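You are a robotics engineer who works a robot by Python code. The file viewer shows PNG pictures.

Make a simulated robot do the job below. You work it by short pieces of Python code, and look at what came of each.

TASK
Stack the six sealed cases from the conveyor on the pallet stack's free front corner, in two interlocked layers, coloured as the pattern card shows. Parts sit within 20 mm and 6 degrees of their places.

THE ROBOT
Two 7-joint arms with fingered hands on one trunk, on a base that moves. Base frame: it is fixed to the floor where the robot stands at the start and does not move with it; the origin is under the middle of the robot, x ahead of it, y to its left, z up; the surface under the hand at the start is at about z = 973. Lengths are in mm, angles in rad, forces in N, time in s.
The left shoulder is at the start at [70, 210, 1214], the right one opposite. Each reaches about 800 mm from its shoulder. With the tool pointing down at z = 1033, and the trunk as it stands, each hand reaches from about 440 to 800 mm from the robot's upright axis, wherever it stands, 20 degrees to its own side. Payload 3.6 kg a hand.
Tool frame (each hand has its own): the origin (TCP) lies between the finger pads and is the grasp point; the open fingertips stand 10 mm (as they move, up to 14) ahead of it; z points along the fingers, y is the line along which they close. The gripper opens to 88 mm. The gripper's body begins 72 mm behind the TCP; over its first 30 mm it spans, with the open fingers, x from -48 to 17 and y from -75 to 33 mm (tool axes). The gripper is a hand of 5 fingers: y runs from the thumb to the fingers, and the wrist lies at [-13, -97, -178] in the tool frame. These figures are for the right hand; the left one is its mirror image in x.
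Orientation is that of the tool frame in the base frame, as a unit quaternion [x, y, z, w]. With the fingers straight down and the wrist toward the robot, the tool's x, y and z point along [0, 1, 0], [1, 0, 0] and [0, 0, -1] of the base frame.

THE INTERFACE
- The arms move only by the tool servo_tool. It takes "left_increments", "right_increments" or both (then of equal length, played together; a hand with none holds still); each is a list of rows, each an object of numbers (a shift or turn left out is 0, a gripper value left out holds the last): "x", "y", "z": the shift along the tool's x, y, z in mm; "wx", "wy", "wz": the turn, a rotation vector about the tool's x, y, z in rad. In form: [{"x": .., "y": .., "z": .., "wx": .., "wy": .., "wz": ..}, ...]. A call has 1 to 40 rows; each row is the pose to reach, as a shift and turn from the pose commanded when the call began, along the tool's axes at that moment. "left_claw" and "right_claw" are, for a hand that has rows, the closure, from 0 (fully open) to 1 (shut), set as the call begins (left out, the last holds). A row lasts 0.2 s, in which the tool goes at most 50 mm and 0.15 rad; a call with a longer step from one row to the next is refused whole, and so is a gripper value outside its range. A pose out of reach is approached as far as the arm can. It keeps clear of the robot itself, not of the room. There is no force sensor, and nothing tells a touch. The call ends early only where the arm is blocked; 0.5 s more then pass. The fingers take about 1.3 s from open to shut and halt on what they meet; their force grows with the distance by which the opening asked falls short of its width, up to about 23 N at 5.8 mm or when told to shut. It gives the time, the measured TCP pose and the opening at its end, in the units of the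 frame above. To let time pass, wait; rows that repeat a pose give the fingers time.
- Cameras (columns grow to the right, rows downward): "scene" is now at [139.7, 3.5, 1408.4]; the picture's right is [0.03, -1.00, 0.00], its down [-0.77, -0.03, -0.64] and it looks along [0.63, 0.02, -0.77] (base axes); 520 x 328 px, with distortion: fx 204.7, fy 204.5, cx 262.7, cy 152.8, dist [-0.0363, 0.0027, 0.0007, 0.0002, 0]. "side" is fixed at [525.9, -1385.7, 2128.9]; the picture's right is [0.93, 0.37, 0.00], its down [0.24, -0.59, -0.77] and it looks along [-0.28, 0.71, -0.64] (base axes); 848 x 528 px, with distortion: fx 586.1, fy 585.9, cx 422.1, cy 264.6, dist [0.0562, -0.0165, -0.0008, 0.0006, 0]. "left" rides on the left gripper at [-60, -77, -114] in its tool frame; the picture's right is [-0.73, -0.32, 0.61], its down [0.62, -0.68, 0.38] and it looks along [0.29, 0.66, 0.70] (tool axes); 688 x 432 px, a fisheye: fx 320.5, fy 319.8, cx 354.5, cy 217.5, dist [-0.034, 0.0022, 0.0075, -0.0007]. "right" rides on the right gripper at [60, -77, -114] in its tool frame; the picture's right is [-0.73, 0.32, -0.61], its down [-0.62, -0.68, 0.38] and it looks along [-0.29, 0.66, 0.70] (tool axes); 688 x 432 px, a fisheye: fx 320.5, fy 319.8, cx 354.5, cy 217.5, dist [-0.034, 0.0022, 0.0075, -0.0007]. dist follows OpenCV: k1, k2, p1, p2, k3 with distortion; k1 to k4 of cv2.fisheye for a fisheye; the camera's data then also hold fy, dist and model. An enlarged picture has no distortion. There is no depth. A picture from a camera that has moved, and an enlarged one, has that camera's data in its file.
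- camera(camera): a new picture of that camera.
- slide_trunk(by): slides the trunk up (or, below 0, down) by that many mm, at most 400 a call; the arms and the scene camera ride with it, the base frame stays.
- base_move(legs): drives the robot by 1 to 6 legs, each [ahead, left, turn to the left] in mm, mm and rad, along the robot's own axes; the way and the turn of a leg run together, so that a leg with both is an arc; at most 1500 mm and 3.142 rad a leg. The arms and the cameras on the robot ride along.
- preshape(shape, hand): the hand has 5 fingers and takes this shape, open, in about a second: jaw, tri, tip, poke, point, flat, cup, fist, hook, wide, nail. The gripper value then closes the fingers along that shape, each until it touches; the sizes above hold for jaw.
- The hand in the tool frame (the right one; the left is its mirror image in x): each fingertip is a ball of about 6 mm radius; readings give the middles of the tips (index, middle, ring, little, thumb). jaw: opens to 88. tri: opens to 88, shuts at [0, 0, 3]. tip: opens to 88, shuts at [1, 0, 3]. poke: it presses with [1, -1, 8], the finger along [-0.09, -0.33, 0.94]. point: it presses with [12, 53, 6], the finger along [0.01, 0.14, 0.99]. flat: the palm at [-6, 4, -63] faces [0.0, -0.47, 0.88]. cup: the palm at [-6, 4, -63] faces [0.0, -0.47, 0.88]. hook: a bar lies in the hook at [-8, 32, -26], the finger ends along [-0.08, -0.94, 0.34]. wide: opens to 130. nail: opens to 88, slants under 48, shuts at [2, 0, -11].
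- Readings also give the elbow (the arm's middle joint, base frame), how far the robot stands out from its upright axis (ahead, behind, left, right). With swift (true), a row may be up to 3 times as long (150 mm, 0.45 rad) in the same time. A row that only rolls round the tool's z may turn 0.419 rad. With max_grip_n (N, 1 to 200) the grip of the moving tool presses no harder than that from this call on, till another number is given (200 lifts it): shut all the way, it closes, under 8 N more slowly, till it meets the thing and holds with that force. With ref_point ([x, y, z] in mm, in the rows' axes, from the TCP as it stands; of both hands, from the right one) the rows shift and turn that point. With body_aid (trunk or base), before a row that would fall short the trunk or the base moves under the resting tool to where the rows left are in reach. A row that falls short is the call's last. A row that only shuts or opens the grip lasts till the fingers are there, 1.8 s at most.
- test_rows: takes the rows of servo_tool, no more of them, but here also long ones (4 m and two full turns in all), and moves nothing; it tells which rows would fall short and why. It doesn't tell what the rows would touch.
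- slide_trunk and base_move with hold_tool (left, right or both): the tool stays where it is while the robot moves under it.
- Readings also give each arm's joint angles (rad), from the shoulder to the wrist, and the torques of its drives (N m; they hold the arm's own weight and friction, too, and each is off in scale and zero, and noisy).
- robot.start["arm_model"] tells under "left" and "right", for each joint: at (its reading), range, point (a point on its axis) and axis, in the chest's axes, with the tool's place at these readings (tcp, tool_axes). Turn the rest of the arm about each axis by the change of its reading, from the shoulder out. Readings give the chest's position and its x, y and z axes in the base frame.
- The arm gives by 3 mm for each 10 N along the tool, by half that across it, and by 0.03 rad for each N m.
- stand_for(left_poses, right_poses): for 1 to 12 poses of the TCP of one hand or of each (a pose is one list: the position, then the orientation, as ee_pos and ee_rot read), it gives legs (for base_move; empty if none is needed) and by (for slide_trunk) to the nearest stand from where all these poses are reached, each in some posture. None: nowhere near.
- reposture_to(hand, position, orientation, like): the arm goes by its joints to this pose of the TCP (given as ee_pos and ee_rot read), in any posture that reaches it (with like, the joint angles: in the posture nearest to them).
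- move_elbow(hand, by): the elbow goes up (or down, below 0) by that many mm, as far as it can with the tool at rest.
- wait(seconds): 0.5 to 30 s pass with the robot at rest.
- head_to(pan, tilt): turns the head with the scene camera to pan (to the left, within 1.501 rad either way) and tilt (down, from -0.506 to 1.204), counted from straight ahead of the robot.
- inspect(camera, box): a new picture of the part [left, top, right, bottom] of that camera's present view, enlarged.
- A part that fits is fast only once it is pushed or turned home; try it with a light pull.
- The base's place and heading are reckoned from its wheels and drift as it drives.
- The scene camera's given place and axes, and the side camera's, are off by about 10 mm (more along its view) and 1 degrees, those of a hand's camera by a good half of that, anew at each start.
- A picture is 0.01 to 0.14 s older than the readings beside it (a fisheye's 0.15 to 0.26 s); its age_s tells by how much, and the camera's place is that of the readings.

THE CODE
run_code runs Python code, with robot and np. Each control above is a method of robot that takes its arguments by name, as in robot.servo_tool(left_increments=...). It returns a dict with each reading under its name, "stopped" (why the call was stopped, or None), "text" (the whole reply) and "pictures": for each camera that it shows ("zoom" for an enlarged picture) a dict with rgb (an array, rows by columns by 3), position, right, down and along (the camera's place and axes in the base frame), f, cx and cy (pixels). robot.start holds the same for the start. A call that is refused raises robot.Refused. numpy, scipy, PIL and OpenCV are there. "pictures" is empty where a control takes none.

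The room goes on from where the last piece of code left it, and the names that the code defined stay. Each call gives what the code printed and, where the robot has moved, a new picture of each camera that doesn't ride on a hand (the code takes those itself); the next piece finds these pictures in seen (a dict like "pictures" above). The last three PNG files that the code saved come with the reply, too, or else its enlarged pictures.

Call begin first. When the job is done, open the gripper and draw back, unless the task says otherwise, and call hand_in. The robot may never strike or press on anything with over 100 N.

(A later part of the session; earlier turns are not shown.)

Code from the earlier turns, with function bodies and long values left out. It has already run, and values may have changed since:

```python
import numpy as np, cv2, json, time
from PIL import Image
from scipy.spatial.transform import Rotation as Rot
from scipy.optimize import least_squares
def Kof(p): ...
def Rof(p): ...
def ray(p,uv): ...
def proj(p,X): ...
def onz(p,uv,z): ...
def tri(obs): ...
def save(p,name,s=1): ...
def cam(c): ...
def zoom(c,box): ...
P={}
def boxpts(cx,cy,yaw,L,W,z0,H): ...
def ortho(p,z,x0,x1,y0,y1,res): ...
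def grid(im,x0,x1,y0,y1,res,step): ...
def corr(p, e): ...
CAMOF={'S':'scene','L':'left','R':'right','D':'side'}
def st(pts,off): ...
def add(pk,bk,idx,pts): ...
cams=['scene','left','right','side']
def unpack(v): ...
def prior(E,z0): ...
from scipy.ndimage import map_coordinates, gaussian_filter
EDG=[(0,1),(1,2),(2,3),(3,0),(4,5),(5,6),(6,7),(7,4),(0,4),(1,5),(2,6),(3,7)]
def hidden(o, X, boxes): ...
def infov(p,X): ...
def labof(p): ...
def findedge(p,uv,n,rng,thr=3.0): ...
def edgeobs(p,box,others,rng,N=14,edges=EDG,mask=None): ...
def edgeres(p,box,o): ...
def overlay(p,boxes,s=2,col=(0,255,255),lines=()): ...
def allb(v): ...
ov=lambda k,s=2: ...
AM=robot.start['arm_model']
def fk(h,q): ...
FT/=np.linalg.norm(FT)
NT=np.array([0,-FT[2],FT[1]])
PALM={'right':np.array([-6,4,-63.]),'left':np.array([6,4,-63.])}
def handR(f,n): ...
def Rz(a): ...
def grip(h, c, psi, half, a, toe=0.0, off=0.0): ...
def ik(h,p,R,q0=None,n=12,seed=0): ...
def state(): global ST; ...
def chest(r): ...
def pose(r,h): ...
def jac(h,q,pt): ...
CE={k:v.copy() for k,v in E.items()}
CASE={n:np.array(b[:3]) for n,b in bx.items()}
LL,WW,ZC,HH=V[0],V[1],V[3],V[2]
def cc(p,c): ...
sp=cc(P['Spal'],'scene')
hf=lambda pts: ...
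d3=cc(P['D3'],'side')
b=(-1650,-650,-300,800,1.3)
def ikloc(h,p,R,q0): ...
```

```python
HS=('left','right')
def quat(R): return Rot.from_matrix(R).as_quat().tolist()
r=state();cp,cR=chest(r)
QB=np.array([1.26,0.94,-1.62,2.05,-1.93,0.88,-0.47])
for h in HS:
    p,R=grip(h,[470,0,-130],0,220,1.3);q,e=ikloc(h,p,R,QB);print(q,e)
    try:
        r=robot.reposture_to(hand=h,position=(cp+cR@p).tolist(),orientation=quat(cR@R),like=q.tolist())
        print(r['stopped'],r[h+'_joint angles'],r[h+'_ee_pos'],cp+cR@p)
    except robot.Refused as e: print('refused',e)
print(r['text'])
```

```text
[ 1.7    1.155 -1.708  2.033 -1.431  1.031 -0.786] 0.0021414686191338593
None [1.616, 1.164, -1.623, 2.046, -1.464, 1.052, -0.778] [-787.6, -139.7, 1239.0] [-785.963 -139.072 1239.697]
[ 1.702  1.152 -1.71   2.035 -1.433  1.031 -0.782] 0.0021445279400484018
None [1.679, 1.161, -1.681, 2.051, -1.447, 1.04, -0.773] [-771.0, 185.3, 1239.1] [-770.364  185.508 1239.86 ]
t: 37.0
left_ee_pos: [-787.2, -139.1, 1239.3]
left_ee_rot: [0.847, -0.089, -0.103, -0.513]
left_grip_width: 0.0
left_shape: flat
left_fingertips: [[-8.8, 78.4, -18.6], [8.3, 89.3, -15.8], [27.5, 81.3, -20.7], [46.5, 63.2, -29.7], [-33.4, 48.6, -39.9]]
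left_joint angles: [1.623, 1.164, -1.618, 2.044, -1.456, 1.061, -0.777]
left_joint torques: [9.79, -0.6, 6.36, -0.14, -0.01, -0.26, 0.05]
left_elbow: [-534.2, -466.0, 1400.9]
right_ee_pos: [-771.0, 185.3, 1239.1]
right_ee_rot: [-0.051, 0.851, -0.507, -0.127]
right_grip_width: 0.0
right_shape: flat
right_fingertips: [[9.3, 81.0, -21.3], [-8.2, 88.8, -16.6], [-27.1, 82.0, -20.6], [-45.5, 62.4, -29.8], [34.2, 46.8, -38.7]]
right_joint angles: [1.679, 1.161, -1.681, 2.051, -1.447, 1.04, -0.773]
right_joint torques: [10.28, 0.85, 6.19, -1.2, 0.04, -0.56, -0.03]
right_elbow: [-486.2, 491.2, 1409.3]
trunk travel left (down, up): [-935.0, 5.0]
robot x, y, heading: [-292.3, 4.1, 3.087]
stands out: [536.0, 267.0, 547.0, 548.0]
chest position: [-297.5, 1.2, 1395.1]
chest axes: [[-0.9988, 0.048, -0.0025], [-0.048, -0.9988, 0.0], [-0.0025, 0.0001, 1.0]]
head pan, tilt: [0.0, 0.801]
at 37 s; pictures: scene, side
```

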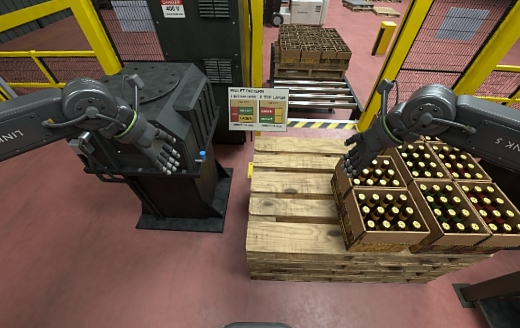

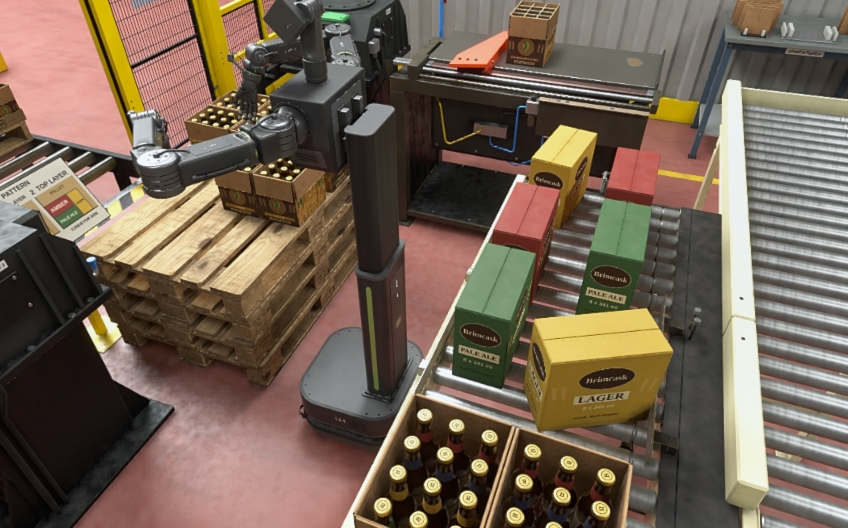

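```python
CMD={}
def odo(r):
    x,y,t=r['robot x, y, heading'];return np.array([x,y,0.]),Rz(t)
def loc(r,h):
    o,Ro=odo(r);p,R=pose(r,h);return Ro.T@(p-o),Ro.T@R
def sync(r=None,hs=HS):
    r=r or state()
    for h in hs: CMD[h]=loc(r,h)
def mkrows(h,path):
    p0,R0=CMD[h];rows=[]
    for p,R in path:
        d=R0.T@(p-p0);w=Rot.from_matrix(R0.T@R).as_rotvec()
        rows.append(dict(zip(('x','y','z','wx','wy','wz'),map(float,np.r_[d,w]))))
    return rows
def play(paths,test=False,**kw):
    global ST
    a={h+'_increments':mkrows(h,pa) for h,pa in paths.items()}
    if test: return robot.test_rows(**a)
    ST=robot.servo_tool(**a,**kw)
    for h,pa in paths.items(): CMD[h]=pa[-1]
    if ST['stopped']: print('STOPPED',ST['stopped'])
    return ST
def smooth(n): 
    t=np.arange(1,n+1)/n; return t if n<4 else 0.5*t+0.5*(0.5-0.5*np.cos(np.pi*t))
def goto(tg,step=25,rs=0.08,hold=1,test=False,**kw):
    n=1
    for h,(p,R) in tg.items():
        p0,R0=CMD[h];n=max(n,int(np.ceil(np.linalg.norm(p-p0)/step)),int(np.ceil(Rot.from_matrix(R0.T@R).magnitude()/rs)))
    n=min(n,40-hold);paths={}
    for h,(p,R) in tg.items():
        p0,R0=CMD[h];w=Rot.from_matrix(R0.T@R).as_rotvec()
        paths[h]=[(p0+(p-p0)*t,R0@Rot.from_rotvec(w*t).as_matrix()) for t in list(smooth(n))+[1]*hold]
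    return play(paths,test,**kw)
def err(r=None):
    r=r or ST
    for h in HS:
        p,R=loc(r,h);pc,Rc=CMD[h]
        print(h,'palm',(p+R@PALM[h]).round(1),'dpalm',((p+R@PALM[h])-(pc+Rc@PALM[h])).round(1),'dtcp',(p-pc).round(1),'drot',Rot.from_matrix(R@Rc.T).as_rotvec().round(3),'q',np.round(r[h+'_joint angles'],2),'tau',np.round(r[h+'_joint torques'],1))
sync()
r=goto({'right':grip('right',[450,0,1330],0,0,1.45),'left':grip('left',[450,0,1330],0,260,1.45)});err()
robot.head_to(pan=0,tilt=0.6)
P['Sh']=cam('scene');P['Shz']=zoom('scene',[190,70,350,260]);P['L4']=cam('left');P['R4']=cam('right')
def handgrid(p,r,h,s=2):
    im=cv2.resize(p['rgb'],None,fx=s,fy=s,interpolation=cv2.INTER_CUBIC);pp,R=pose(r,h)
    for n in range(-80,41,20):
        X=np.array([pp+R@(PALM[h]+FT*f+NT*n) for f in (-160,120)]);u=((proj(p,X)+.5)*s).astype(int)
        cv2.line(im,tuple(u[0]),tuple(u[1]),(0,255,255) if n else (255,255,0),1)
    for f in range(-160,121,40):
        X=np.array([pp+R@(PALM[h]+FT*f+NT*n) for n in (-80,40)]);u=((proj(p,X)+.5)*s).astype(int)
        cv2.line(im,tuple(u[0]),tuple(u[1]),(0,255,255) if f else (255,255,0),1)
    for t in r[h+'_fingertips']:
        u=((proj(p,pp+R@np.array(t))[0]+.5)*s).astype(int);cv2.circle(im,tuple(u),3,(255,0,0),-1)
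    return im
Image.fromarray(handgrid(cc(P['Shz'],'scene'),ST,'right',3)).save('a.png')
save(P['L4'],'b.png',1.5)
```

```text
left palm [ 449.7  260.  1330.7] dpalm [-0.3 -0.   0.7] dtcp [-0.6 -0.1  0.8] drot [-0.001 -0.    -0.005] q [ 1.7   1.23 -1.5   2.   -1.22  1.34 -0.83] tau [ 9.1 -2.   6.4 -0.9  0.1 -0.2  0.1]
right palm [ 450.4    1.  1329.6] dpalm [ 0.4  1.  -0.4] dtcp [ 0.6  0.9 -0.6] drot [-0.002  0.007 -0.007] q [ 1.77  0.53 -1.57  1.93 -1.42  1.15 -0.18] tau [13.6  1.1  6.6 -2.2  0.1 -0.5 -0. ]
at 42 s; pictures: scene, side, a.png, b.png
```

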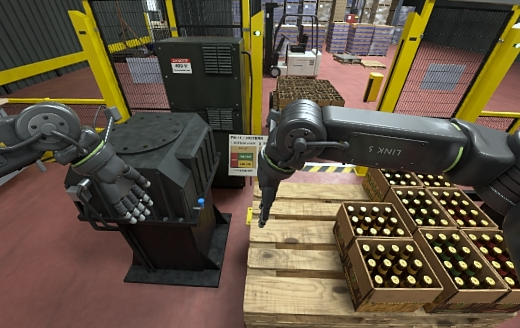

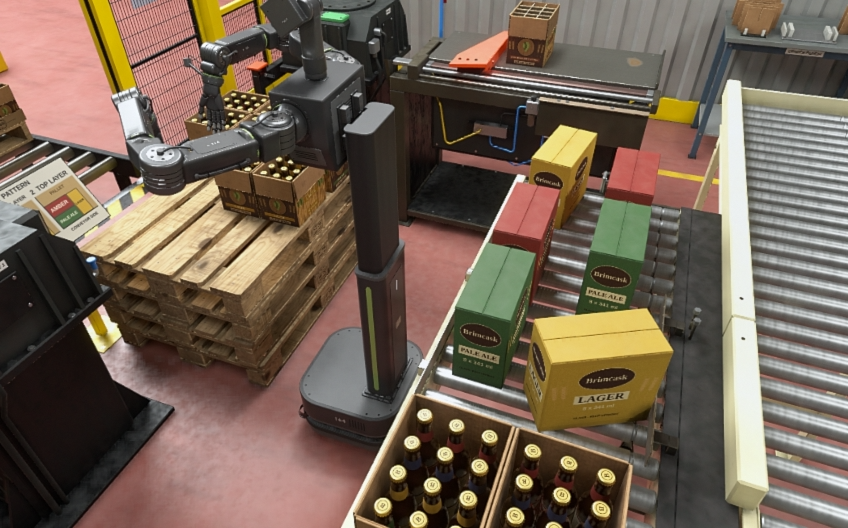

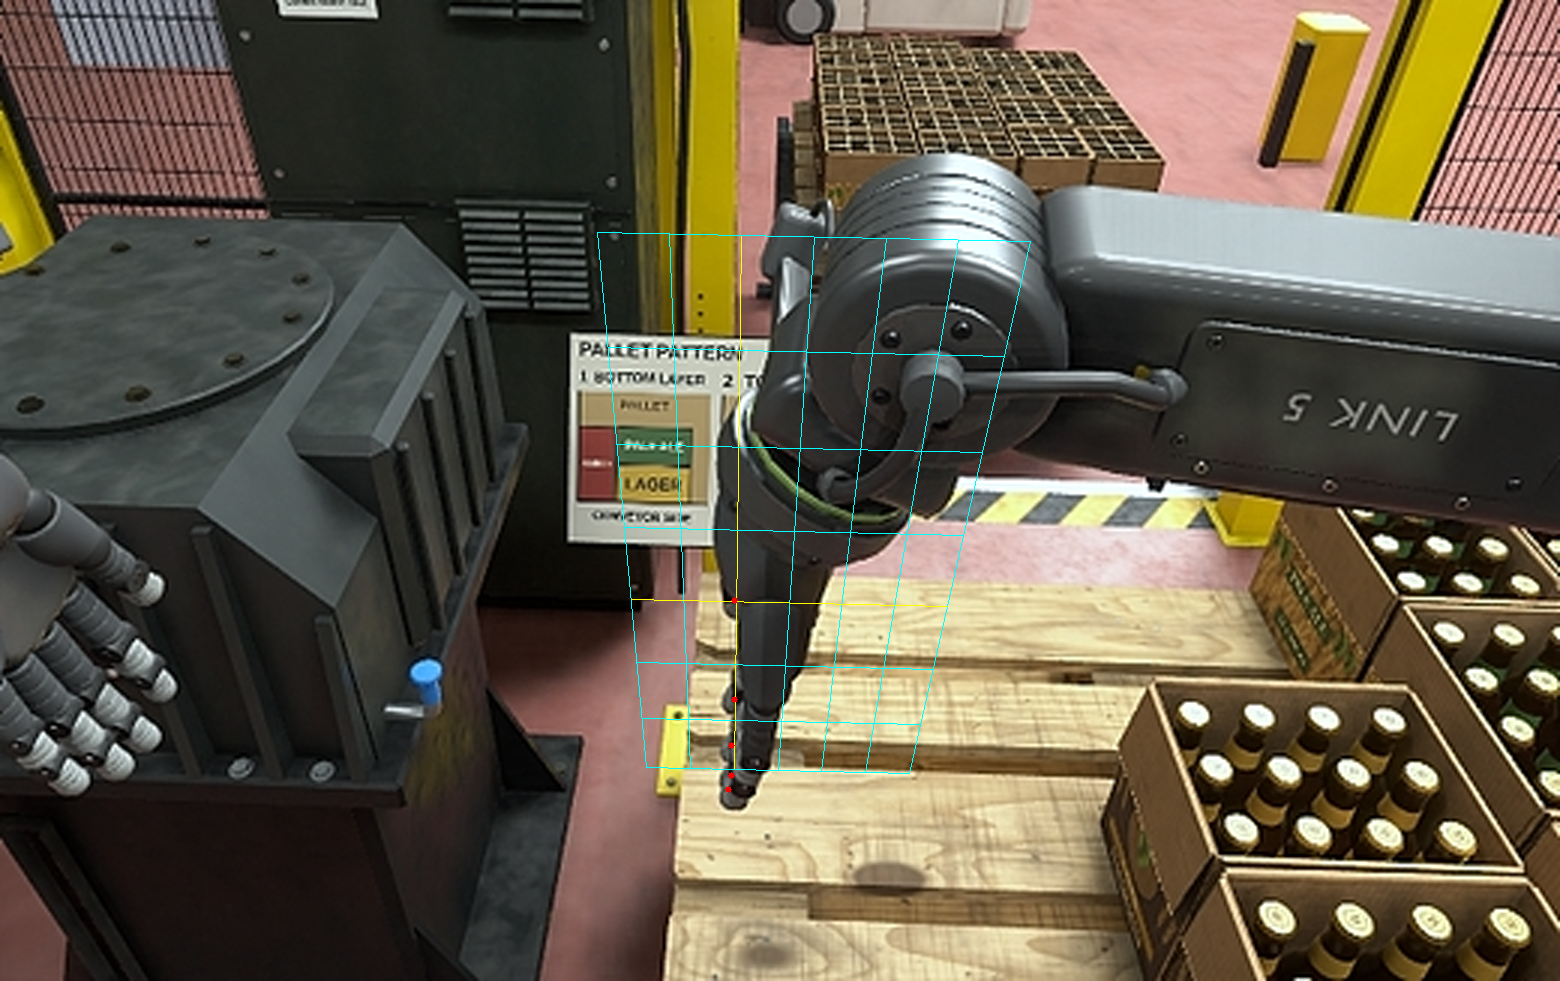

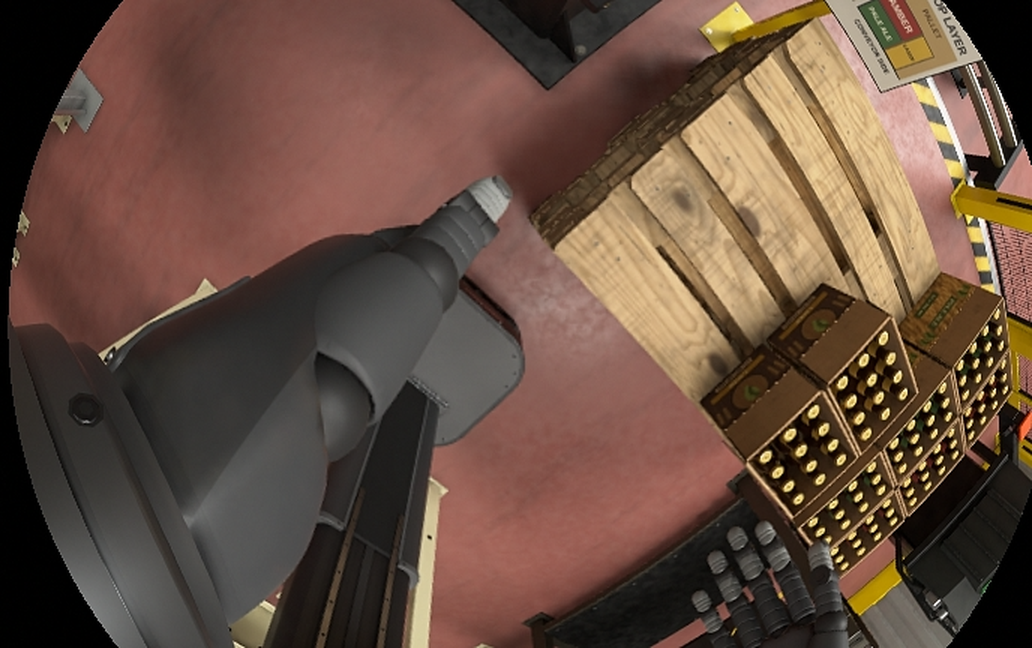

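```python
def xf(p,o,R):
    q=dict(p);q['position']=R@np.array(p['position'],float)+o
    for k in('right','down','along'): q[k]=R@np.array(p[k],float)
    return q
def tolocal(p,r):
    o,Ro=odo(r);return xf(p,-Ro.T@o,Ro.T)
def snap(c,box=None):
    p=cam(c) if box is None else zoom(c,box)
    p['cam']=c
    return cc(p,c) if c=='side' else tolocal(cc(p,c),ST)
def W_(p,RP): return p if p.get('cam')=='side' else xf(p,np.array([RP[0],RP[1],0]),Rz(RP[2]))
def head(pan,tilt):
    global ST; ST=robot.head_to(pan=pan,tilt=tilt)
def w2l(X,RP_=None):
    R_=RP if RP_ is None else RP_; return Rz(R_[2]).T@(np.array(X,float)-[R_[0],R_[1],0])
def l2w(X,RP_=None):
    R_=RP if RP_ is None else RP_; return Rz(R_[2])@np.array(X,float)+[R_[0],R_[1],0]
# pallet: corner PC=(x,y,yaw), u to the right (+y world), d into the depth (-x world)
ZP=576.
def palpt(u,d,z=None,PC_=None):
    c=PC if PC_ is None else PC_; return Rz(c[2])@np.array([-d,u,0.])+[c[0],c[1],ZP if z is None else z]
PC=np.array([-767.,-73.,0.0])
r=goto({'right':grip('right',[450,0,1345],0,190,1.25),'left':grip('left',[450,0,1345],0,190,1.25)});err()
head(0,0.9)
s4=snap('scene');s4z=snap('scene',[215,95,385,265]);l4=snap('left');r4=snap('right')
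RP=np.array([-300,0,3.147])
def palortho(p,res=1.0,u0=-60,u1=560,d0=-60,d1=860,z=None,PC_=None):
    us=np.arange(u0,u1,res);ds=np.arange(d1,d0,-res);Dg,Ug=np.meshgrid(ds,us,indexing='ij');c=PC if PC_ is None else PC_
    Q=np.c_[-Dg.ravel(),Ug.ravel(),np.zeros(Dg.size)]@Rz(c[2]).T+[c[0],c[1],ZP if z is None else z]
    uv=proj(p,Q);uv[~infov(p,Q)]=-10;uv=uv.reshape(len(ds),len(us),2).astype(np.float32)
    im=cv2.remap(p['rgb'],uv[...,0],uv[...,1],cv2.INTER_CUBIC)
    for d in (0,145,186,286,327,472,514,614,655,800):
        y=int(round((d1-d)/res));im[y:y+1,::6]=(0,255,255)
    for u in (0,470):
        x=int(round((u-u0)/res));im[::6,x:x+1]=(0,255,255)
    return im
Image.fromarray(np.hstack([palortho(W_(s4z,RP)),palortho(W_(l4,RP)),palortho(snap('side',[70,120,350,340]))])).save('a.png')
# the card, rectified
src=hf([(138,65),(897,88),(863,626),(147,601)]).astype(np.float32)
Hm=cv2.getPerspectiveTransform(src,np.float32([[0,0],[1500,0],[1500,1100],[0,1100]]))
Image.fromarray(cv2.warpPerspective(P['Scard']['rgb'],Hm,(1500,1100),flags=cv2.INTER_CUBIC)).save('b.png')
```

```text
left palm [ 449.3  190.9 1346.6] dpalm [-0.7  0.9  1.6] dtcp [-0.8  1.   1.3] drot [ 0.004  0.004 -0.001] q [ 1.71  1.12 -1.47  2.15 -1.43  1.19 -0.59] tau [ 8.8 -0.7  5.9 -1.4 -0.1 -0.3  0. ]
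right palm [ 448.9 -188.7 1346.1] dpalm [-1.1  1.3  1.1] dtcp [-1.2  1.3  1.2] drot [ 0.002  0.005 -0.002] q [ 1.74  1.16 -1.51  2.16 -1.41  1.18 -0.61] tau [ 9.9 -0.4  6.1 -1.8  0.  -0.6 -0.1]
at 46 s; pictures: scene, side, a.png, b.png
```

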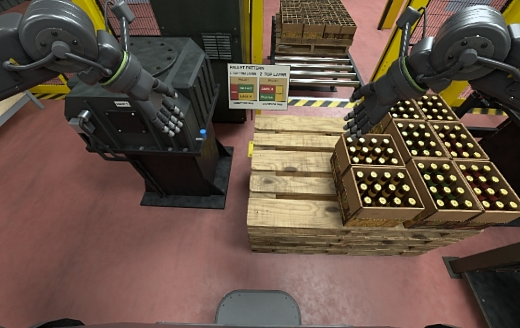

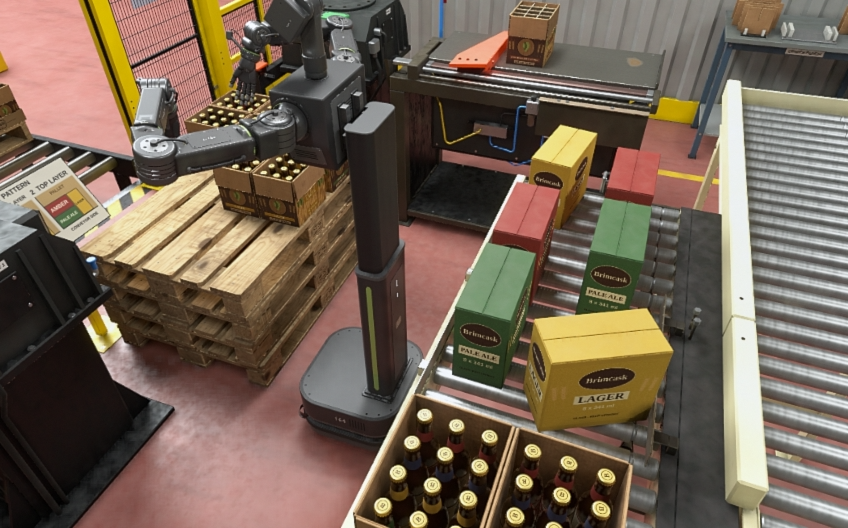

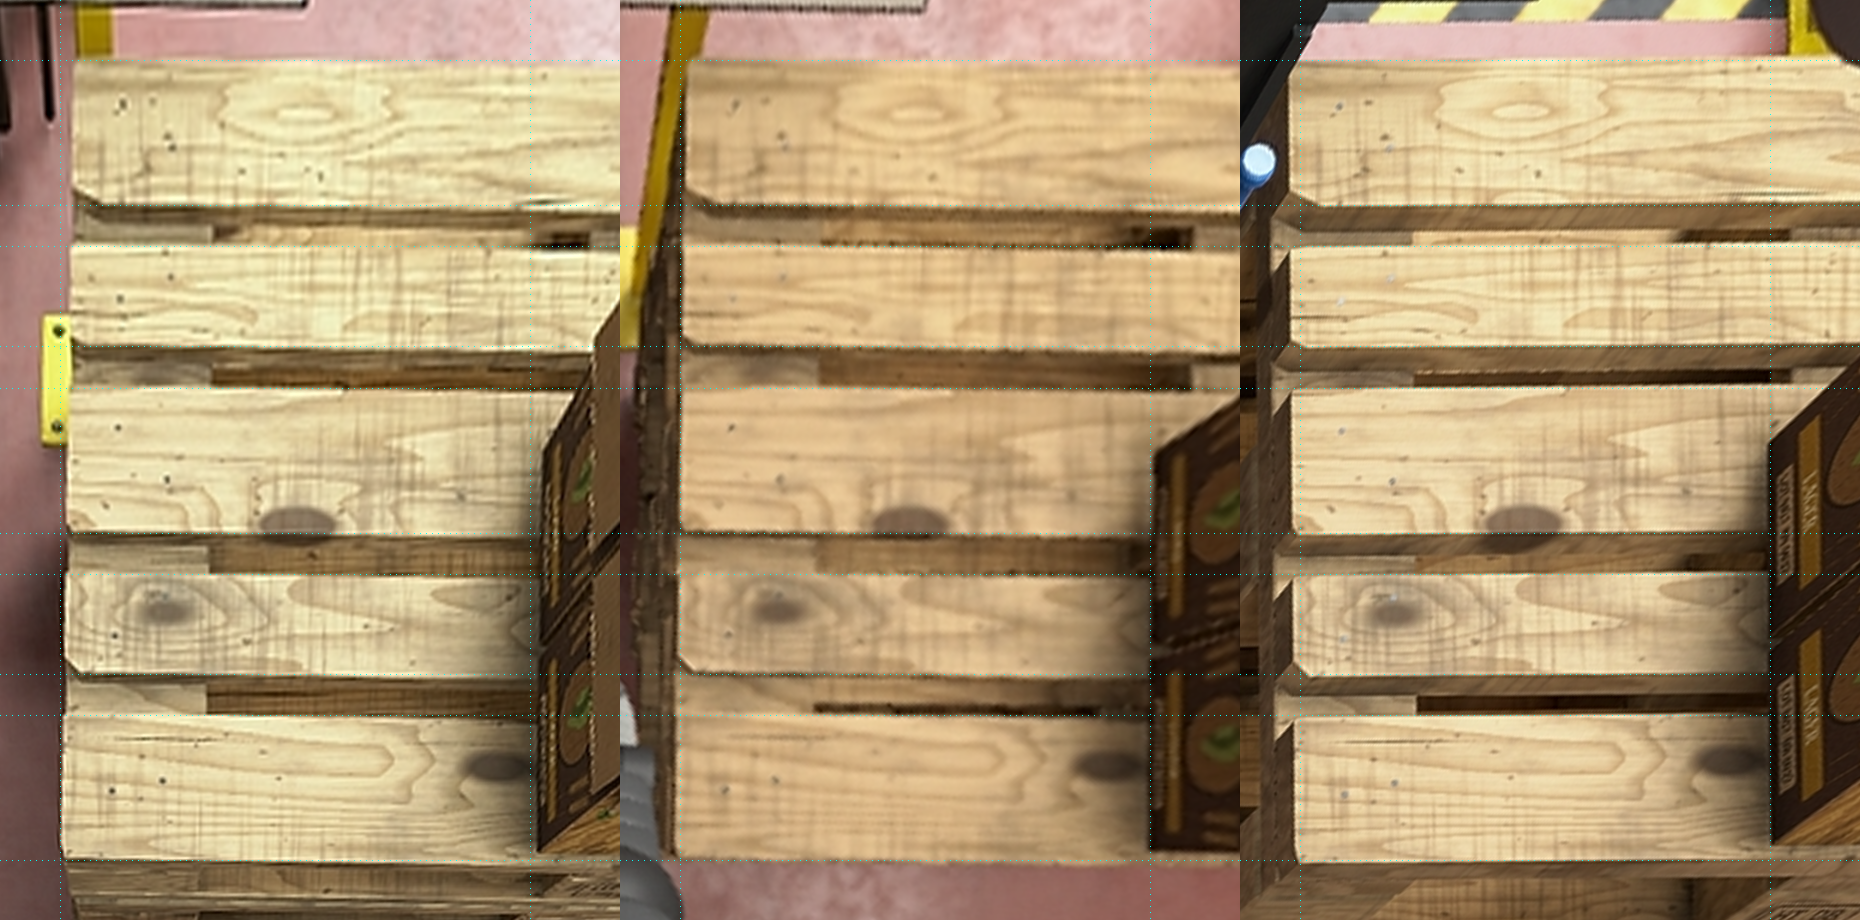

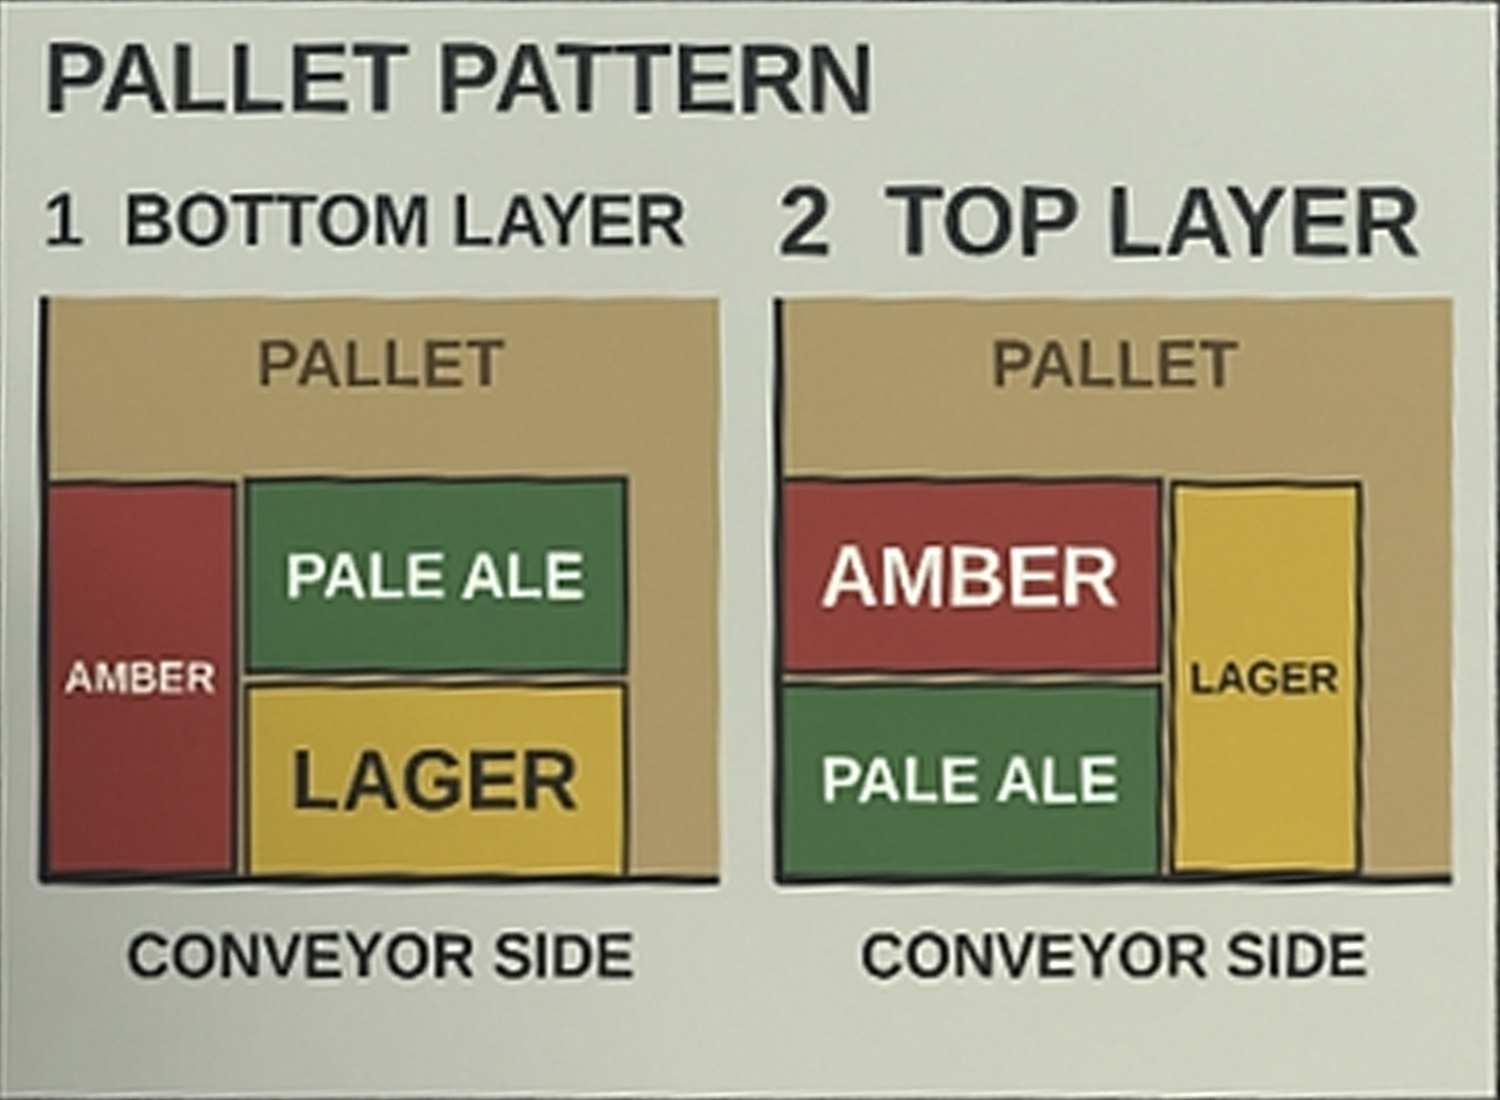

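```python
DIM=np.array([255.5,128,235.])
SG=np.array([(-1,-1,-1),(1,-1,-1),(1,1,-1),(-1,1,-1),(-1,-1,1),(1,-1,1),(1,1,1),(-1,1,1)],float)
# a case is [x,y,zbottom-centre... ] -> v=(x,y,z of middle, yaw, roll about its length, pitch about its width)
def bR(v): return Rot.from_euler('ZYX',[v[3],v[5],v[4]]).as_matrix()
def bpts(v): return (SG*DIM/2)@bR(v).T+v[:3]
def hid6(o,X,boxes):
    h=np.zeros(len(X),bool)
    for v in boxes:
        R=bR(v);hs=DIM/2-0.8;a=(o-v[:3])@R;d=(X-o)@R;d[np.abs(d)<1e-9]=1e-9
        t1=(-hs-a)/d;t2=(hs-a)/d;tn=np.minimum(t1,t2).max(1);tf=np.maximum(t1,t2).min(1)
        h|=(tn<tf)&(tn<0.999)&(tf>0)
    return h
def robothid(o,X,caps):
    h=np.zeros(len(X),bool)
    for a,b,rad in caps:
        for t in np.linspace(0,1,int(np.linalg.norm(b-a)/rad*1.5)+2):
            c=a+(b-a)*t
            if np.linalg.norm(c-o)<rad*1.05: continue
            d=X-o;s=np.clip(((c-o)@d.T)/(d*d).sum(1),0,1);h|=np.linalg.norm(o+d*s[:,None]-c,axis=1)<rad
    return h
def capsules(r):
    caps=[];o,Ro=odo(r);cp,cR=chest(r);T=lambda x:Ro.T@(cp+cR@x-o)
    for h in HS:
        _,_,pts,_=fk(h,r[h+'_joint angles']);p,R=loc(r,h);pa=p+R@PALM[h];f=R@FT;n=R@NT;x=R[:,0]
        caps+=[(T(pts[1]),T(pts[3]),62),(T(pts[3]),T(pts[5]),52),(T(pts[5]),pa-70*f-30*n,48)]
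        for l in (-32,0,32): caps.append((pa-60*f-10*n+l*x,pa+(85 if l==0 else 65)*f+l*x*1.2,21))
    return caps
_snap=snap
def snap(c,box=None):
    p=_snap(c,box);p['caps']=capsules(ST);return p
def capsw(p,RP_): return [(l2w(a,RP_),l2w(b,RP_),r) for a,b,r in p.get('caps',[])]
def pallines():
    Ls=[]
    for d in (145,186,286,327,472,514,614,655,800): Ls.append((palpt(25,d),palpt(400,d)))
    Ls.append((palpt(20,0),palpt(460,0)))
    for a,b in((20,125),(206,266),(347,452),(534,594),(675,780)): Ls.append((palpt(0,a),palpt(0,b)))
    return Ls
def segobs(p,RP_,A,B,boxes,rng,N,sat):
    pw=W_(p,RP_);ts=np.linspace(0.07,0.93,N);K=np.repeat(np.arange(len(A)),N);Tt=np.tile(ts,len(A))
    X=A[K]+(B[K]-A[K])*Tt[:,None];o=np.array(pw['position'],float)
    ok=infov(pw,X)&~hid6(o,X,boxes)&~robothid(o,X,capsw(p,RP_))
    if not ok.any(): return None
    K,Tt,X=K[ok],Tt[ok],X[ok];uv=proj(pw,X);d=proj(pw,X+(B[K]-A[K])*0.01)-uv;d/=np.linalg.norm(d,axis=1,keepdims=True)+1e-12;n=np.c_[-d[:,1],d[:,0]]
    if rng is None: return K,Tt,uv,n
    q,ok=findedge(p,uv,n,rng)
    if sat:
        lab=labof(p);ch=[]
        for sg in(-2.5,2.5):
            w=q+sg*n;ch.append(np.hypot(*[map_coordinates(lab[...,c],[w[:,1],w[:,0]],order=1,mode='nearest')-128 for c in (1,2)]))
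        ok&=np.maximum(*ch)>11
    return (K[ok],Tt[ok],q[ok],n[ok]) if ok.any() else None
EI=np.array([e[0] for e in EDG]);EJ=np.array([e[1] for e in EDG])
def segs(n,BX):
    if n=='pal': L_=pallines();return np.array([l[0] for l in L_]),np.array([l[1] for l in L_])
    q=bpts(BX[n]);return q[EI],q[EJ]
def fit(pics,use,free={},moveRP=True,rngs=(6,4,3,2.5),verbose=True,RP0=None,BX0=None):
    # use: names ('pal' or cases) whose edges count; free: {case: indices of its pose that may change}
    RPc=(RP if RP0 is None else RP0).copy();BX={k:v.copy() for k,v in (BOX if BX0 is None else BX0).items()}
    def unp(x):
        R_=RPc+x[:3]*[1,1,.002] if moveRP else RPc;B_=dict(BX);o=3
        for n,idx in free.items():
            v=BX[n].copy();v[list(idx)]+=x[o:o+len(idx)]*np.array([1,1,1,.005,.005,.005])[list(idx)];B_[n]=v;o+=len(idx)
        return R_,B_
    x=np.zeros(3+sum(len(i) for i in free.values()))
    for rng in rngs:
        R_,B_=unp(x);O=[]
        for i,p in enumerate(pics):
            for n in use:
                A,B=segs(n,B_);o=segobs(p,R_,A,B,list(B_.values()),rng,14,n!='pal')
                if o is not None:O.append((i,n,o))
        def f(x):
            R_,B_=unp(x);pw=[W_(p,R_) for p in pics];sg={n:segs(n,B_) for n in use};out=[]
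            for i,n,(K,Tt,q,nn) in O:
                A,B=sg[n];out.append(((proj(pw[i],A[K]+(B[K]-A[K])*Tt[:,None])-q)*nn).sum(1))
            return np.concatenate(out+[x*0.01])
        s=least_squares(f,x,loss='cauchy',f_scale=max(0.7,rng/4),max_nfev=20);x=s.x
    R_,B_=unp(x)
    if verbose: print('fit n=%d med=%.2f inl=%.2f'%(len(s.fun),np.median(np.abs(s.fun)),np.mean(np.abs(s.fun)<1)),'RP',R_.round(3),{n:B_[n].round(3).tolist() for n in free})
    return R_,B_
def coarse(p,use,span=(40,40,0.08),steps=(8,8,0.01)):
    lab=gaussian_filter(labof(p),(1.2,1.2,0));gy,gx=np.gradient(lab,axis=(0,1));wt=np.array([0.6,2,2])
    Xs=[];Ns=[]
    for n in use:
        A,B=segs(n,BOX);o=segobs(p,RP,A,B,list(BOX.values()),None,8,False)
        if o is not None: K,Tt,uv,nn=o;Xs.append(A[K]+(B[K]-A[K])*Tt[:,None]);Ns.append(nn)
    X=np.vstack(Xs);Nn=np.vstack(Ns);best=(-1,None);hh,ww=lab.shape[:2]
    for dt in np.arange(-span[2],span[2]+1e-9,steps[2]):
      for dx in np.arange(-span[0],span[0]+1e-9,steps[0]):
        for dy in np.arange(-span[1],span[1]+1e-9,steps[1]):
            R_=RP+[dx,dy,dt];uv=np.round(proj(W_(p,R_),X)).astype(int);i=np.clip(uv[:,1],0,hh-1);j=np.clip(uv[:,0],0,ww-1)
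            g=np.sqrt((((gx[i,j]*Nn[:,:1]+gy[i,j]*Nn[:,1:])**2)*wt).sum(1));sc=np.minimum(g,8).mean()
            if sc>best[0]:best=(sc,R_)
    return best[1]
def ovl(p,s=2,use=None,RP_=None,BX=None):
    RP_=RP if RP_ is None else RP_;BX=BOX if BX is None else BX
    im=cv2.resize(p['rgb'],None,fx=s,fy=s,interpolation=cv2.INTER_CUBIC)
    for n in (use or list(BX)+['pal']):
        A,B=segs(n,BX);o=segobs(p,RP_,A,B,list(BX.values()),None,22,False)
        if o is not None:
            for u in (o[2]+0.5)*s-0.5: cv2.circle(im,(int(round(u[0]*8)),int(round(u[1]*8))),7,(0,255,255),-1,cv2.LINE_AA,3)
    return im
def show(name,*ims,vertical=False):
    k=1 if vertical else 0;m=max(i.shape[k] for i in ims)
    ims=[np.pad(i,((0,0),(0,m-i.shape[1]),(0,0)) if vertical else ((0,m-i.shape[0]),(0,0),(0,0))) for i in ims]
    Image.fromarray(np.vstack(ims) if vertical else np.hstack(ims)).save(name)
BOX={n:np.array([c[0],c[1],ZC+HH/2,c[2],0,0]) for n,c in CASE.items()}
s4=snap('scene');s4z=snap('scene',[215,95,385,265]);l4=snap('left');r4=snap('right')
for pp in ([s4],[s4z],[l4],[r4]): fit(pp,['pal'],rngs=(8,6,4,3))
RP,_=fit([s4z,l4,r4],['pal'],rngs=(8,6,4,3))
PAL4=(s4,s4z,l4,r4,RP.copy())
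def drive(*legs,**kw):
    global ST,RP
    o0=np.array(ST['robot x, y, heading']);ST=robot.base_move(legs=[list(map(float,l)) for l in legs],**kw)
    o1=np.array(ST['robot x, y, heading']);d=Rz(o0[2]).T@np.r_[o1[:2]-o0[:2],0];dt=o1[2]-o0[2]
    want=sum(l[2] for l in legs);dt=want+(dt-want+np.pi)%(2*np.pi)-np.pi
    RP=np.r_[l2w(d)[:2],RP[2]+dt*TS];RP[2]=(RP[2]+np.pi)%(2*np.pi)-np.pi
    print('drive',ST['stopped'],'odo step',d[:2].round(1),round(dt,3),'RP',RP.round(3))
TS=1/1.02
drive([0,0,-0+0.0] if False else [0,0,3.13])
head(0,0.85);s5=snap('scene');RP=coarse(s5,list(BOX));print(RP)
RP,_=fit([s5,snap('left'),snap('right')],list(BOX));show('a.png',ovl(s5))
```

```text
fit n=209 med=0.25 inl=0.94 RP [-297.581    7.518    3.16 ] {}
fit n=210 med=0.24 inl=1.00 RP [-298.14     7.592    3.164] {}
fit n=187 med=0.23 inl=0.97 RP [-297.906   15.027    3.164] {}
fit n=174 med=0.24 inl=0.99 RP [-300.884    6.576    3.164] {}
fit n=568 med=0.29 inl=0.86 RP [-298.94     6.585    3.162] {}
drive None odo step [3.  4.4] 3.222 RP [-301.823    2.161    0.038]
[-301.823   -5.839    0.038]
fit n=1167 med=0.75 inl=0.62 RP [-297.238   -5.581    0.033] {}
at 54 s; pictures: scene, side, a.png
```

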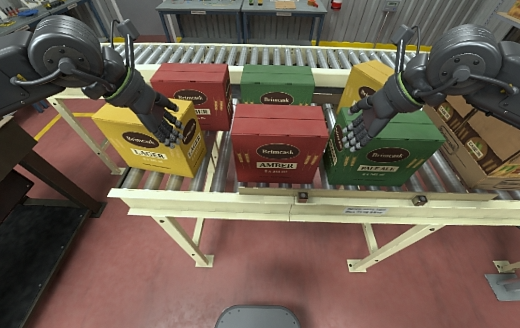

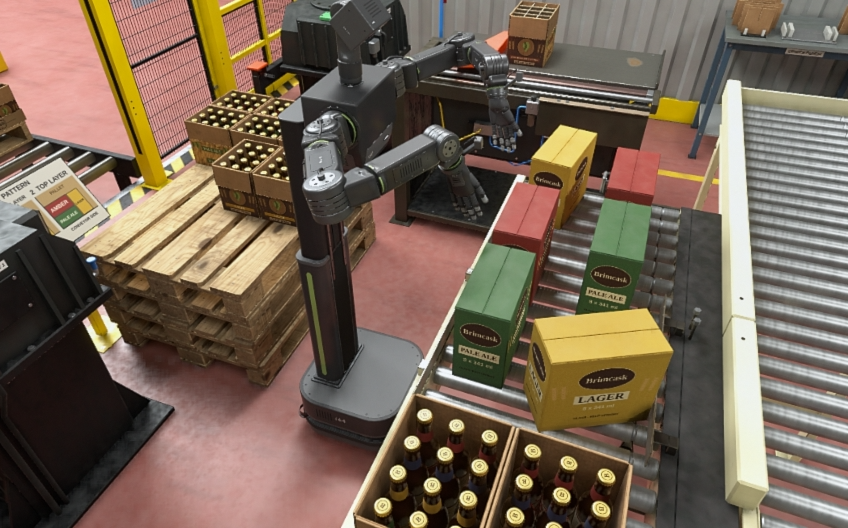

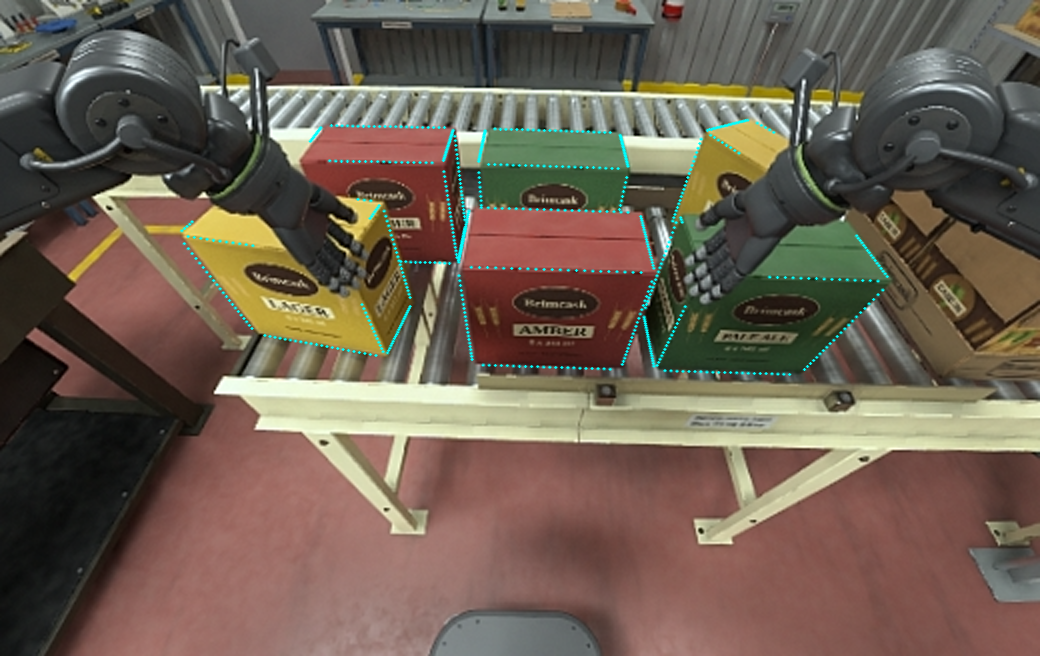

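```python
l5=snap('left');r5=snap('right');s5z=snap('scene',[90,50,450,200])
lab_=zoom('scene',[325,190,405,230]);save(lab_,'b.png')
def old(k,r_odo):
    p=dict(P[k]);c=CAMOF[k[0]];p['cam']=c;p=cc(p,c)
    return p if c=='side' else tolocal(p,{'robot x, y, heading':r_odo})
STN=[dict(RP=np.array([-0.4,0.5,0.002]),fix=True,pics=[old(k,[-0.4,0.5,0.002]) for k in ['S0','S1_0','S1_1','S1_2','L0','R0','L1','R1','Dz','D1']],use=list(BOX)),
     dict(RP=np.array([-300,1.4,-0.008]),pics=[old(k,[-291.5,1.4,-0.008]) for k in ['S2','L2','R2']],use=list(BOX)),
     dict(RP=PAL4[4].copy(),pics=list(PAL4[:4])+[old(k,[-292.3,4.1,3.087]) for k in ['Spal','L3','R3','Dpal']],use=['pal']),
     dict(RP=RP.copy(),pics=[s5,s5z,l5,r5],use=list(BOX))]
STN[1]['RP'],_=fit(STN[1]['pics'],list(BOX),RP0=STN[1]['RP'])
def calib(STN,rngs=(4,3,2.5),freebox=None):
    global DIM,ZP,PC,BOX,CE
    freebox=list(BOX) if freebox is None else freebox
    D0,Z0,PC0,B0=DIM.copy(),ZP,PC.copy(),{k:v.copy() for k,v in BOX.items()}
    ns=len(STN);nb=len(freebox);es=np.array([1,1,1,.002,.002,.002])
    def unp(x):
        global DIM,ZP,PC
        DIM=D0+x[:3];ZP=Z0+x[3];PC=PC0+x[5:8]*[1,1,.002]
        E_={c:x[8+6*i:14+6*i]*es for i,c in enumerate(cams)};o=32
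        RPs=[s['RP']+(0 if s.get('fix') else x[o+3*i:o+3*i+3]*[1,1,.002]) for i,s in enumerate(STN)];o+=3*ns
        B_=dict(B0)
        for i,n in enumerate(freebox):
            v=B0[n].copy();v[[0,1,3]]+=x[o+3*i:o+3*i+3]*[1,1,.005];v[2]+=x[4];B_[n]=v
        return E_,RPs,B_
    x=np.zeros(32+3*ns+3*nb)
    for rng in rngs:
        E_,RPs,B_=unp(x);O=[]
        for si,s in enumerate(STN):
            for pi,p in enumerate(s['pics']):
                pc=corr(p,E_[p['cam']])
                for n in s['use']:
                    A,B=segs(n,B_);o=segobs(pc,RPs[si],A,B,list(B_.values()),rng,12,n!='pal')
                    if o is not None:O.append((si,pi,n,o))
        def f(x):
            E_,RPs,B_=unp(x);pw={(si,pi):W_(corr(p,E_[p['cam']]),RPs[si]) for si,s in enumerate(STN) for pi,p in enumerate(s['pics'])}
            sg={n:segs(n,B_) for n in list(B_)+['pal']};out=[]
            for si,pi,n,(K,Tt,q,nn) in O:
                A,B=sg[n];out.append(((proj(pw[si,pi],A[K]+(B[K]-A[K])*Tt[:,None])-q)*nn).sum(1))
            f.parts=out
            return np.concatenate(out+[x*0.01]+[(CE[c]+E_[c])/np.array([7,7,12,.012,.012,.012])*0.7 for c in cams])
        s=least_squares(f,x,loss='cauchy',f_scale=0.7,max_nfev=12);x=s.x
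        print(len(s.fun),np.median(np.abs(s.fun)))
    f(x);E_,RPs,B_=unp(x);BOX=B_
    d={}
    for (si,pi,n,o),r_ in zip(O,f.parts): d.setdefault((si,pi,STN[si]['pics'][pi]['cam']),[]).extend(np.abs(r_))
    print({k:round(float(np.median(v)),2) for k,v in d.items()})
    for c in cams:
        R1=Rot.from_rotvec(CE[c][3:]);CE[c]=np.r_[CE[c][:3]+R1.apply(E_[c][:3]),(R1*Rot.from_rotvec(E_[c][3:])).as_rotvec()]
    for s,R_ in zip(STN,RPs): s['RP']=R_;s['pics']=[corr(p,E_[p['cam']]) for p in s['pics']]
    print('DIM',DIM,'ZP',ZP,'PC',PC,'\nCE',CE,'\nRP',RPs,'\n',BOX)
t0=time.time();calib(STN);print(time.time()-t0)
RP=STN[3]['RP'].copy()
show('a.png',ovl(STN[3]['pics'][2],1.4),ovl(STN[3]['pics'][3],1.4),vertical=True)
```

```text
fit n=1535 med=0.48 inl=0.80 RP [-293.391   -0.643   -0.003] {}
7303 0.29006898235403245
7393 0.25756339837983877
7377 0.2545551775685555
{(0, 0, 'scene'): 0.26, (0, 1, 'scene'): 0.24, (0, 2, 'scene'): 0.25, (0, 3, 'scene'): 0.24, (0, 4, 'left'): 0.5, (0, 5, 'right'): 0.45, (0, 6, 'left'): 0.48, (0, 7, 'right'): 0.47, (0, 8, 'side'): 0.34, (0, 9, 'side'): 0.26, (1, 0, 'scene'): 0.26, (1, 1, 'left'): 0.25, (1, 2, 'right'): 0.43, (2, 0, 'scene'): 0.25, (2, 1, 'scene'): 0.26, (2, 2, 'left'): 0.25, (2, 3, 'right'): 0.45, (2, 4, 'scene'): 0.25, (2, 5, 'left'): 0.24, (2, 6, 'right'): 0.25, (2, 7, 'side'): 0.03, (3, 0, 'scene'): 0.24, (3, 1, 'scene'): 0.24, (3, 2, 'left'): 0.28, (3, 3, 'right'): 0.29}
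DIM [254.773 127.812 234.194] ZP 575.2151737328966 PC [-762.653  -80.651    0.011] 
CE {'scene': array([ 5.104,  7.49 , 16.608, -0.012,  0.005, -0.016]), 'left': array([ 0.159, -4.729,  5.854,  0.001,  0.001,  0.012]), 'right': array([-6.408, -4.79 ,  0.191,  0.008, -0.004, -0.005]), 'side': array([-3.144,  4.223,  0.984,  0.004,  0.   ,  0.003])} 
RP [array([-0.4  ,  0.5  ,  0.002]), array([-292.735,    0.247,   -0.005]), array([-294.37 ,    6.038,    3.172]), array([-299.016,   -1.347,    0.032])] 
 {'RB': array([ 542.993,  285.52 , 1097.779,    1.578,    0.   ,    0.   ]), 'GB': array([ 546.231,  -30.408, 1097.779,    1.581,    0.   ,    0.   ]), 'YR': array([ 554.077, -441.532, 1097.779,    0.508,    0.   ,    0.   ]), 'YL': array([ 319.72 ,  365.72 , 1097.779,    1.424,    0.   ,    0.   ]), 'RF': array([ 296.143,  -33.168, 1097.779,    1.582,    0.   ,    0.   ]), 'GF': array([ 299.902, -347.769, 1097.779,    1.585,    0.   ,    0.   ])}
35.32066607475281
at 54 s; pictures: b.png, a.png
```

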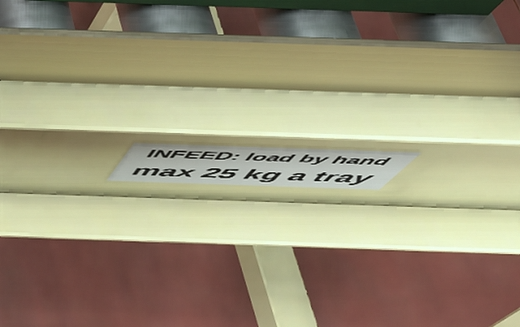

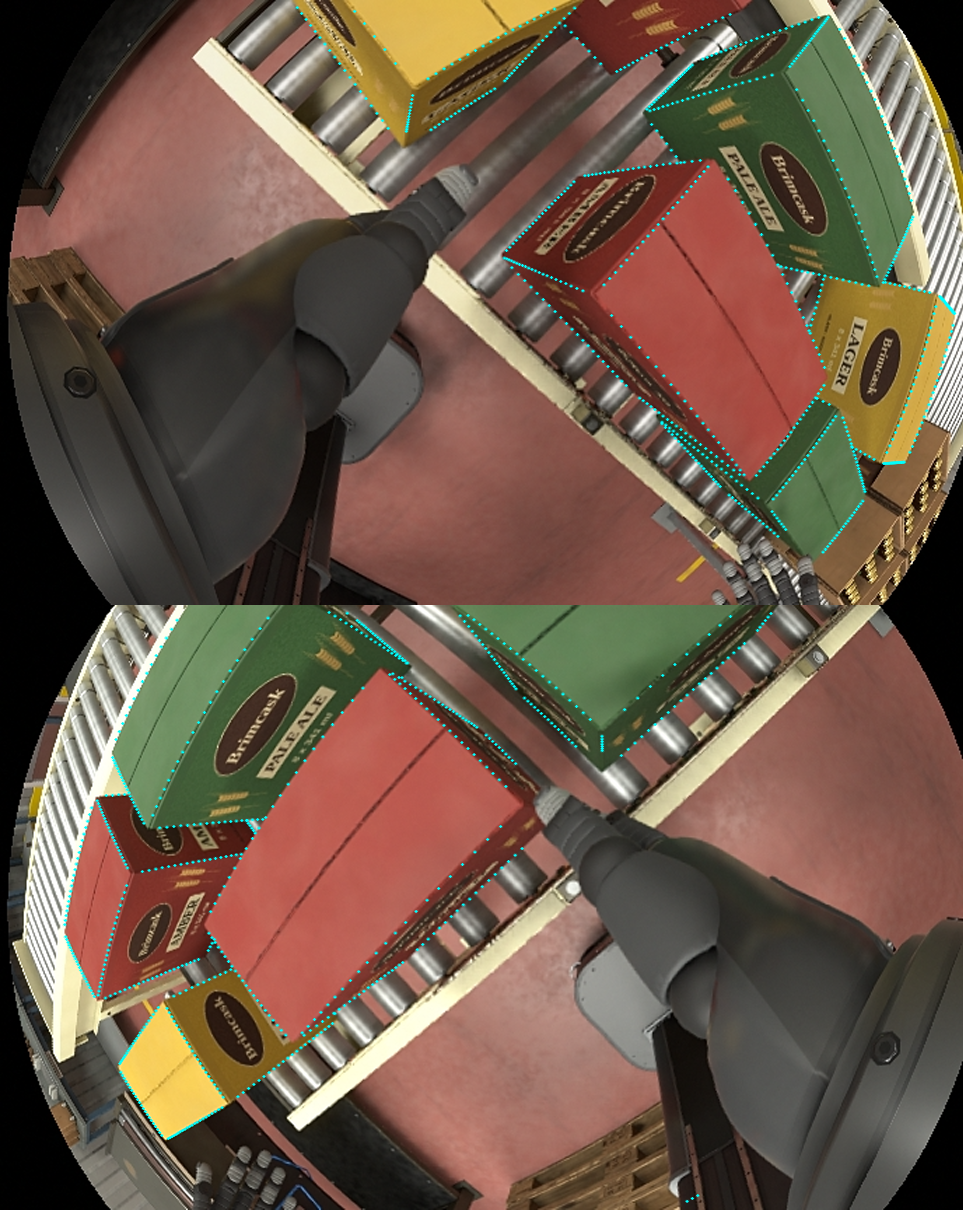

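```python
wrap=lambda a:(a+np.pi)%(2*np.pi)-np.pi
def shift_to(x,y): 
    d=w2l([x,y,0]);drive([d[0],d[1],0])
def turn_to(t): drive([0,0,wrap(t-RP[2])])
CONV=list(BOX)
def locate(use,free={},tilt=None,box=None,co=True,hands=True):
    global RP,BOX,LAST
    if tilt is not None: head(0,tilt)
    s=snap('scene')
    if co: RP=coarse(s,use,span=(24,24,0.05))
    pics=[s]+([snap('scene',box)] if box else [])+([snap('left'),snap('right')] if hands else [])
    RP,BOX=fit(pics,use,free);LAST=pics
    return pics
def boxl(n):
    v=BOX[n];return w2l(v[:3]),wrap(v[3]-RP[2])
turn_to(-0.147);shift_to(-125,432)
pics=locate(CONV,tilt=0.9)
print(boxl('YL'));show('a.png',ovl(pics[0]))
print(ST['chest position'],ST['trunk travel left (down, up)'])
```

```text
drive None odo step [-2.4 -2.2] -0.181 RP [-301.302   -3.661   -0.145]
drive stopped in leg 1: the robot was blocked (the scanner: something stands in the base's way); the commanded pose is now the measured one odo step [110.  447.6] -0.01 RP [-127.638  423.245   -0.155]
fit n=1061 med=0.43 inl=0.84 RP [-125.807  425.352   -0.151] {}
(array([ 449.426,    8.173, 1097.779]), np.float64(1.5749674512429266))
[-114.8, 418.8, 1405.7] [-942.0, -2.0]
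at 64 s; pictures: scene, side, a.png
```

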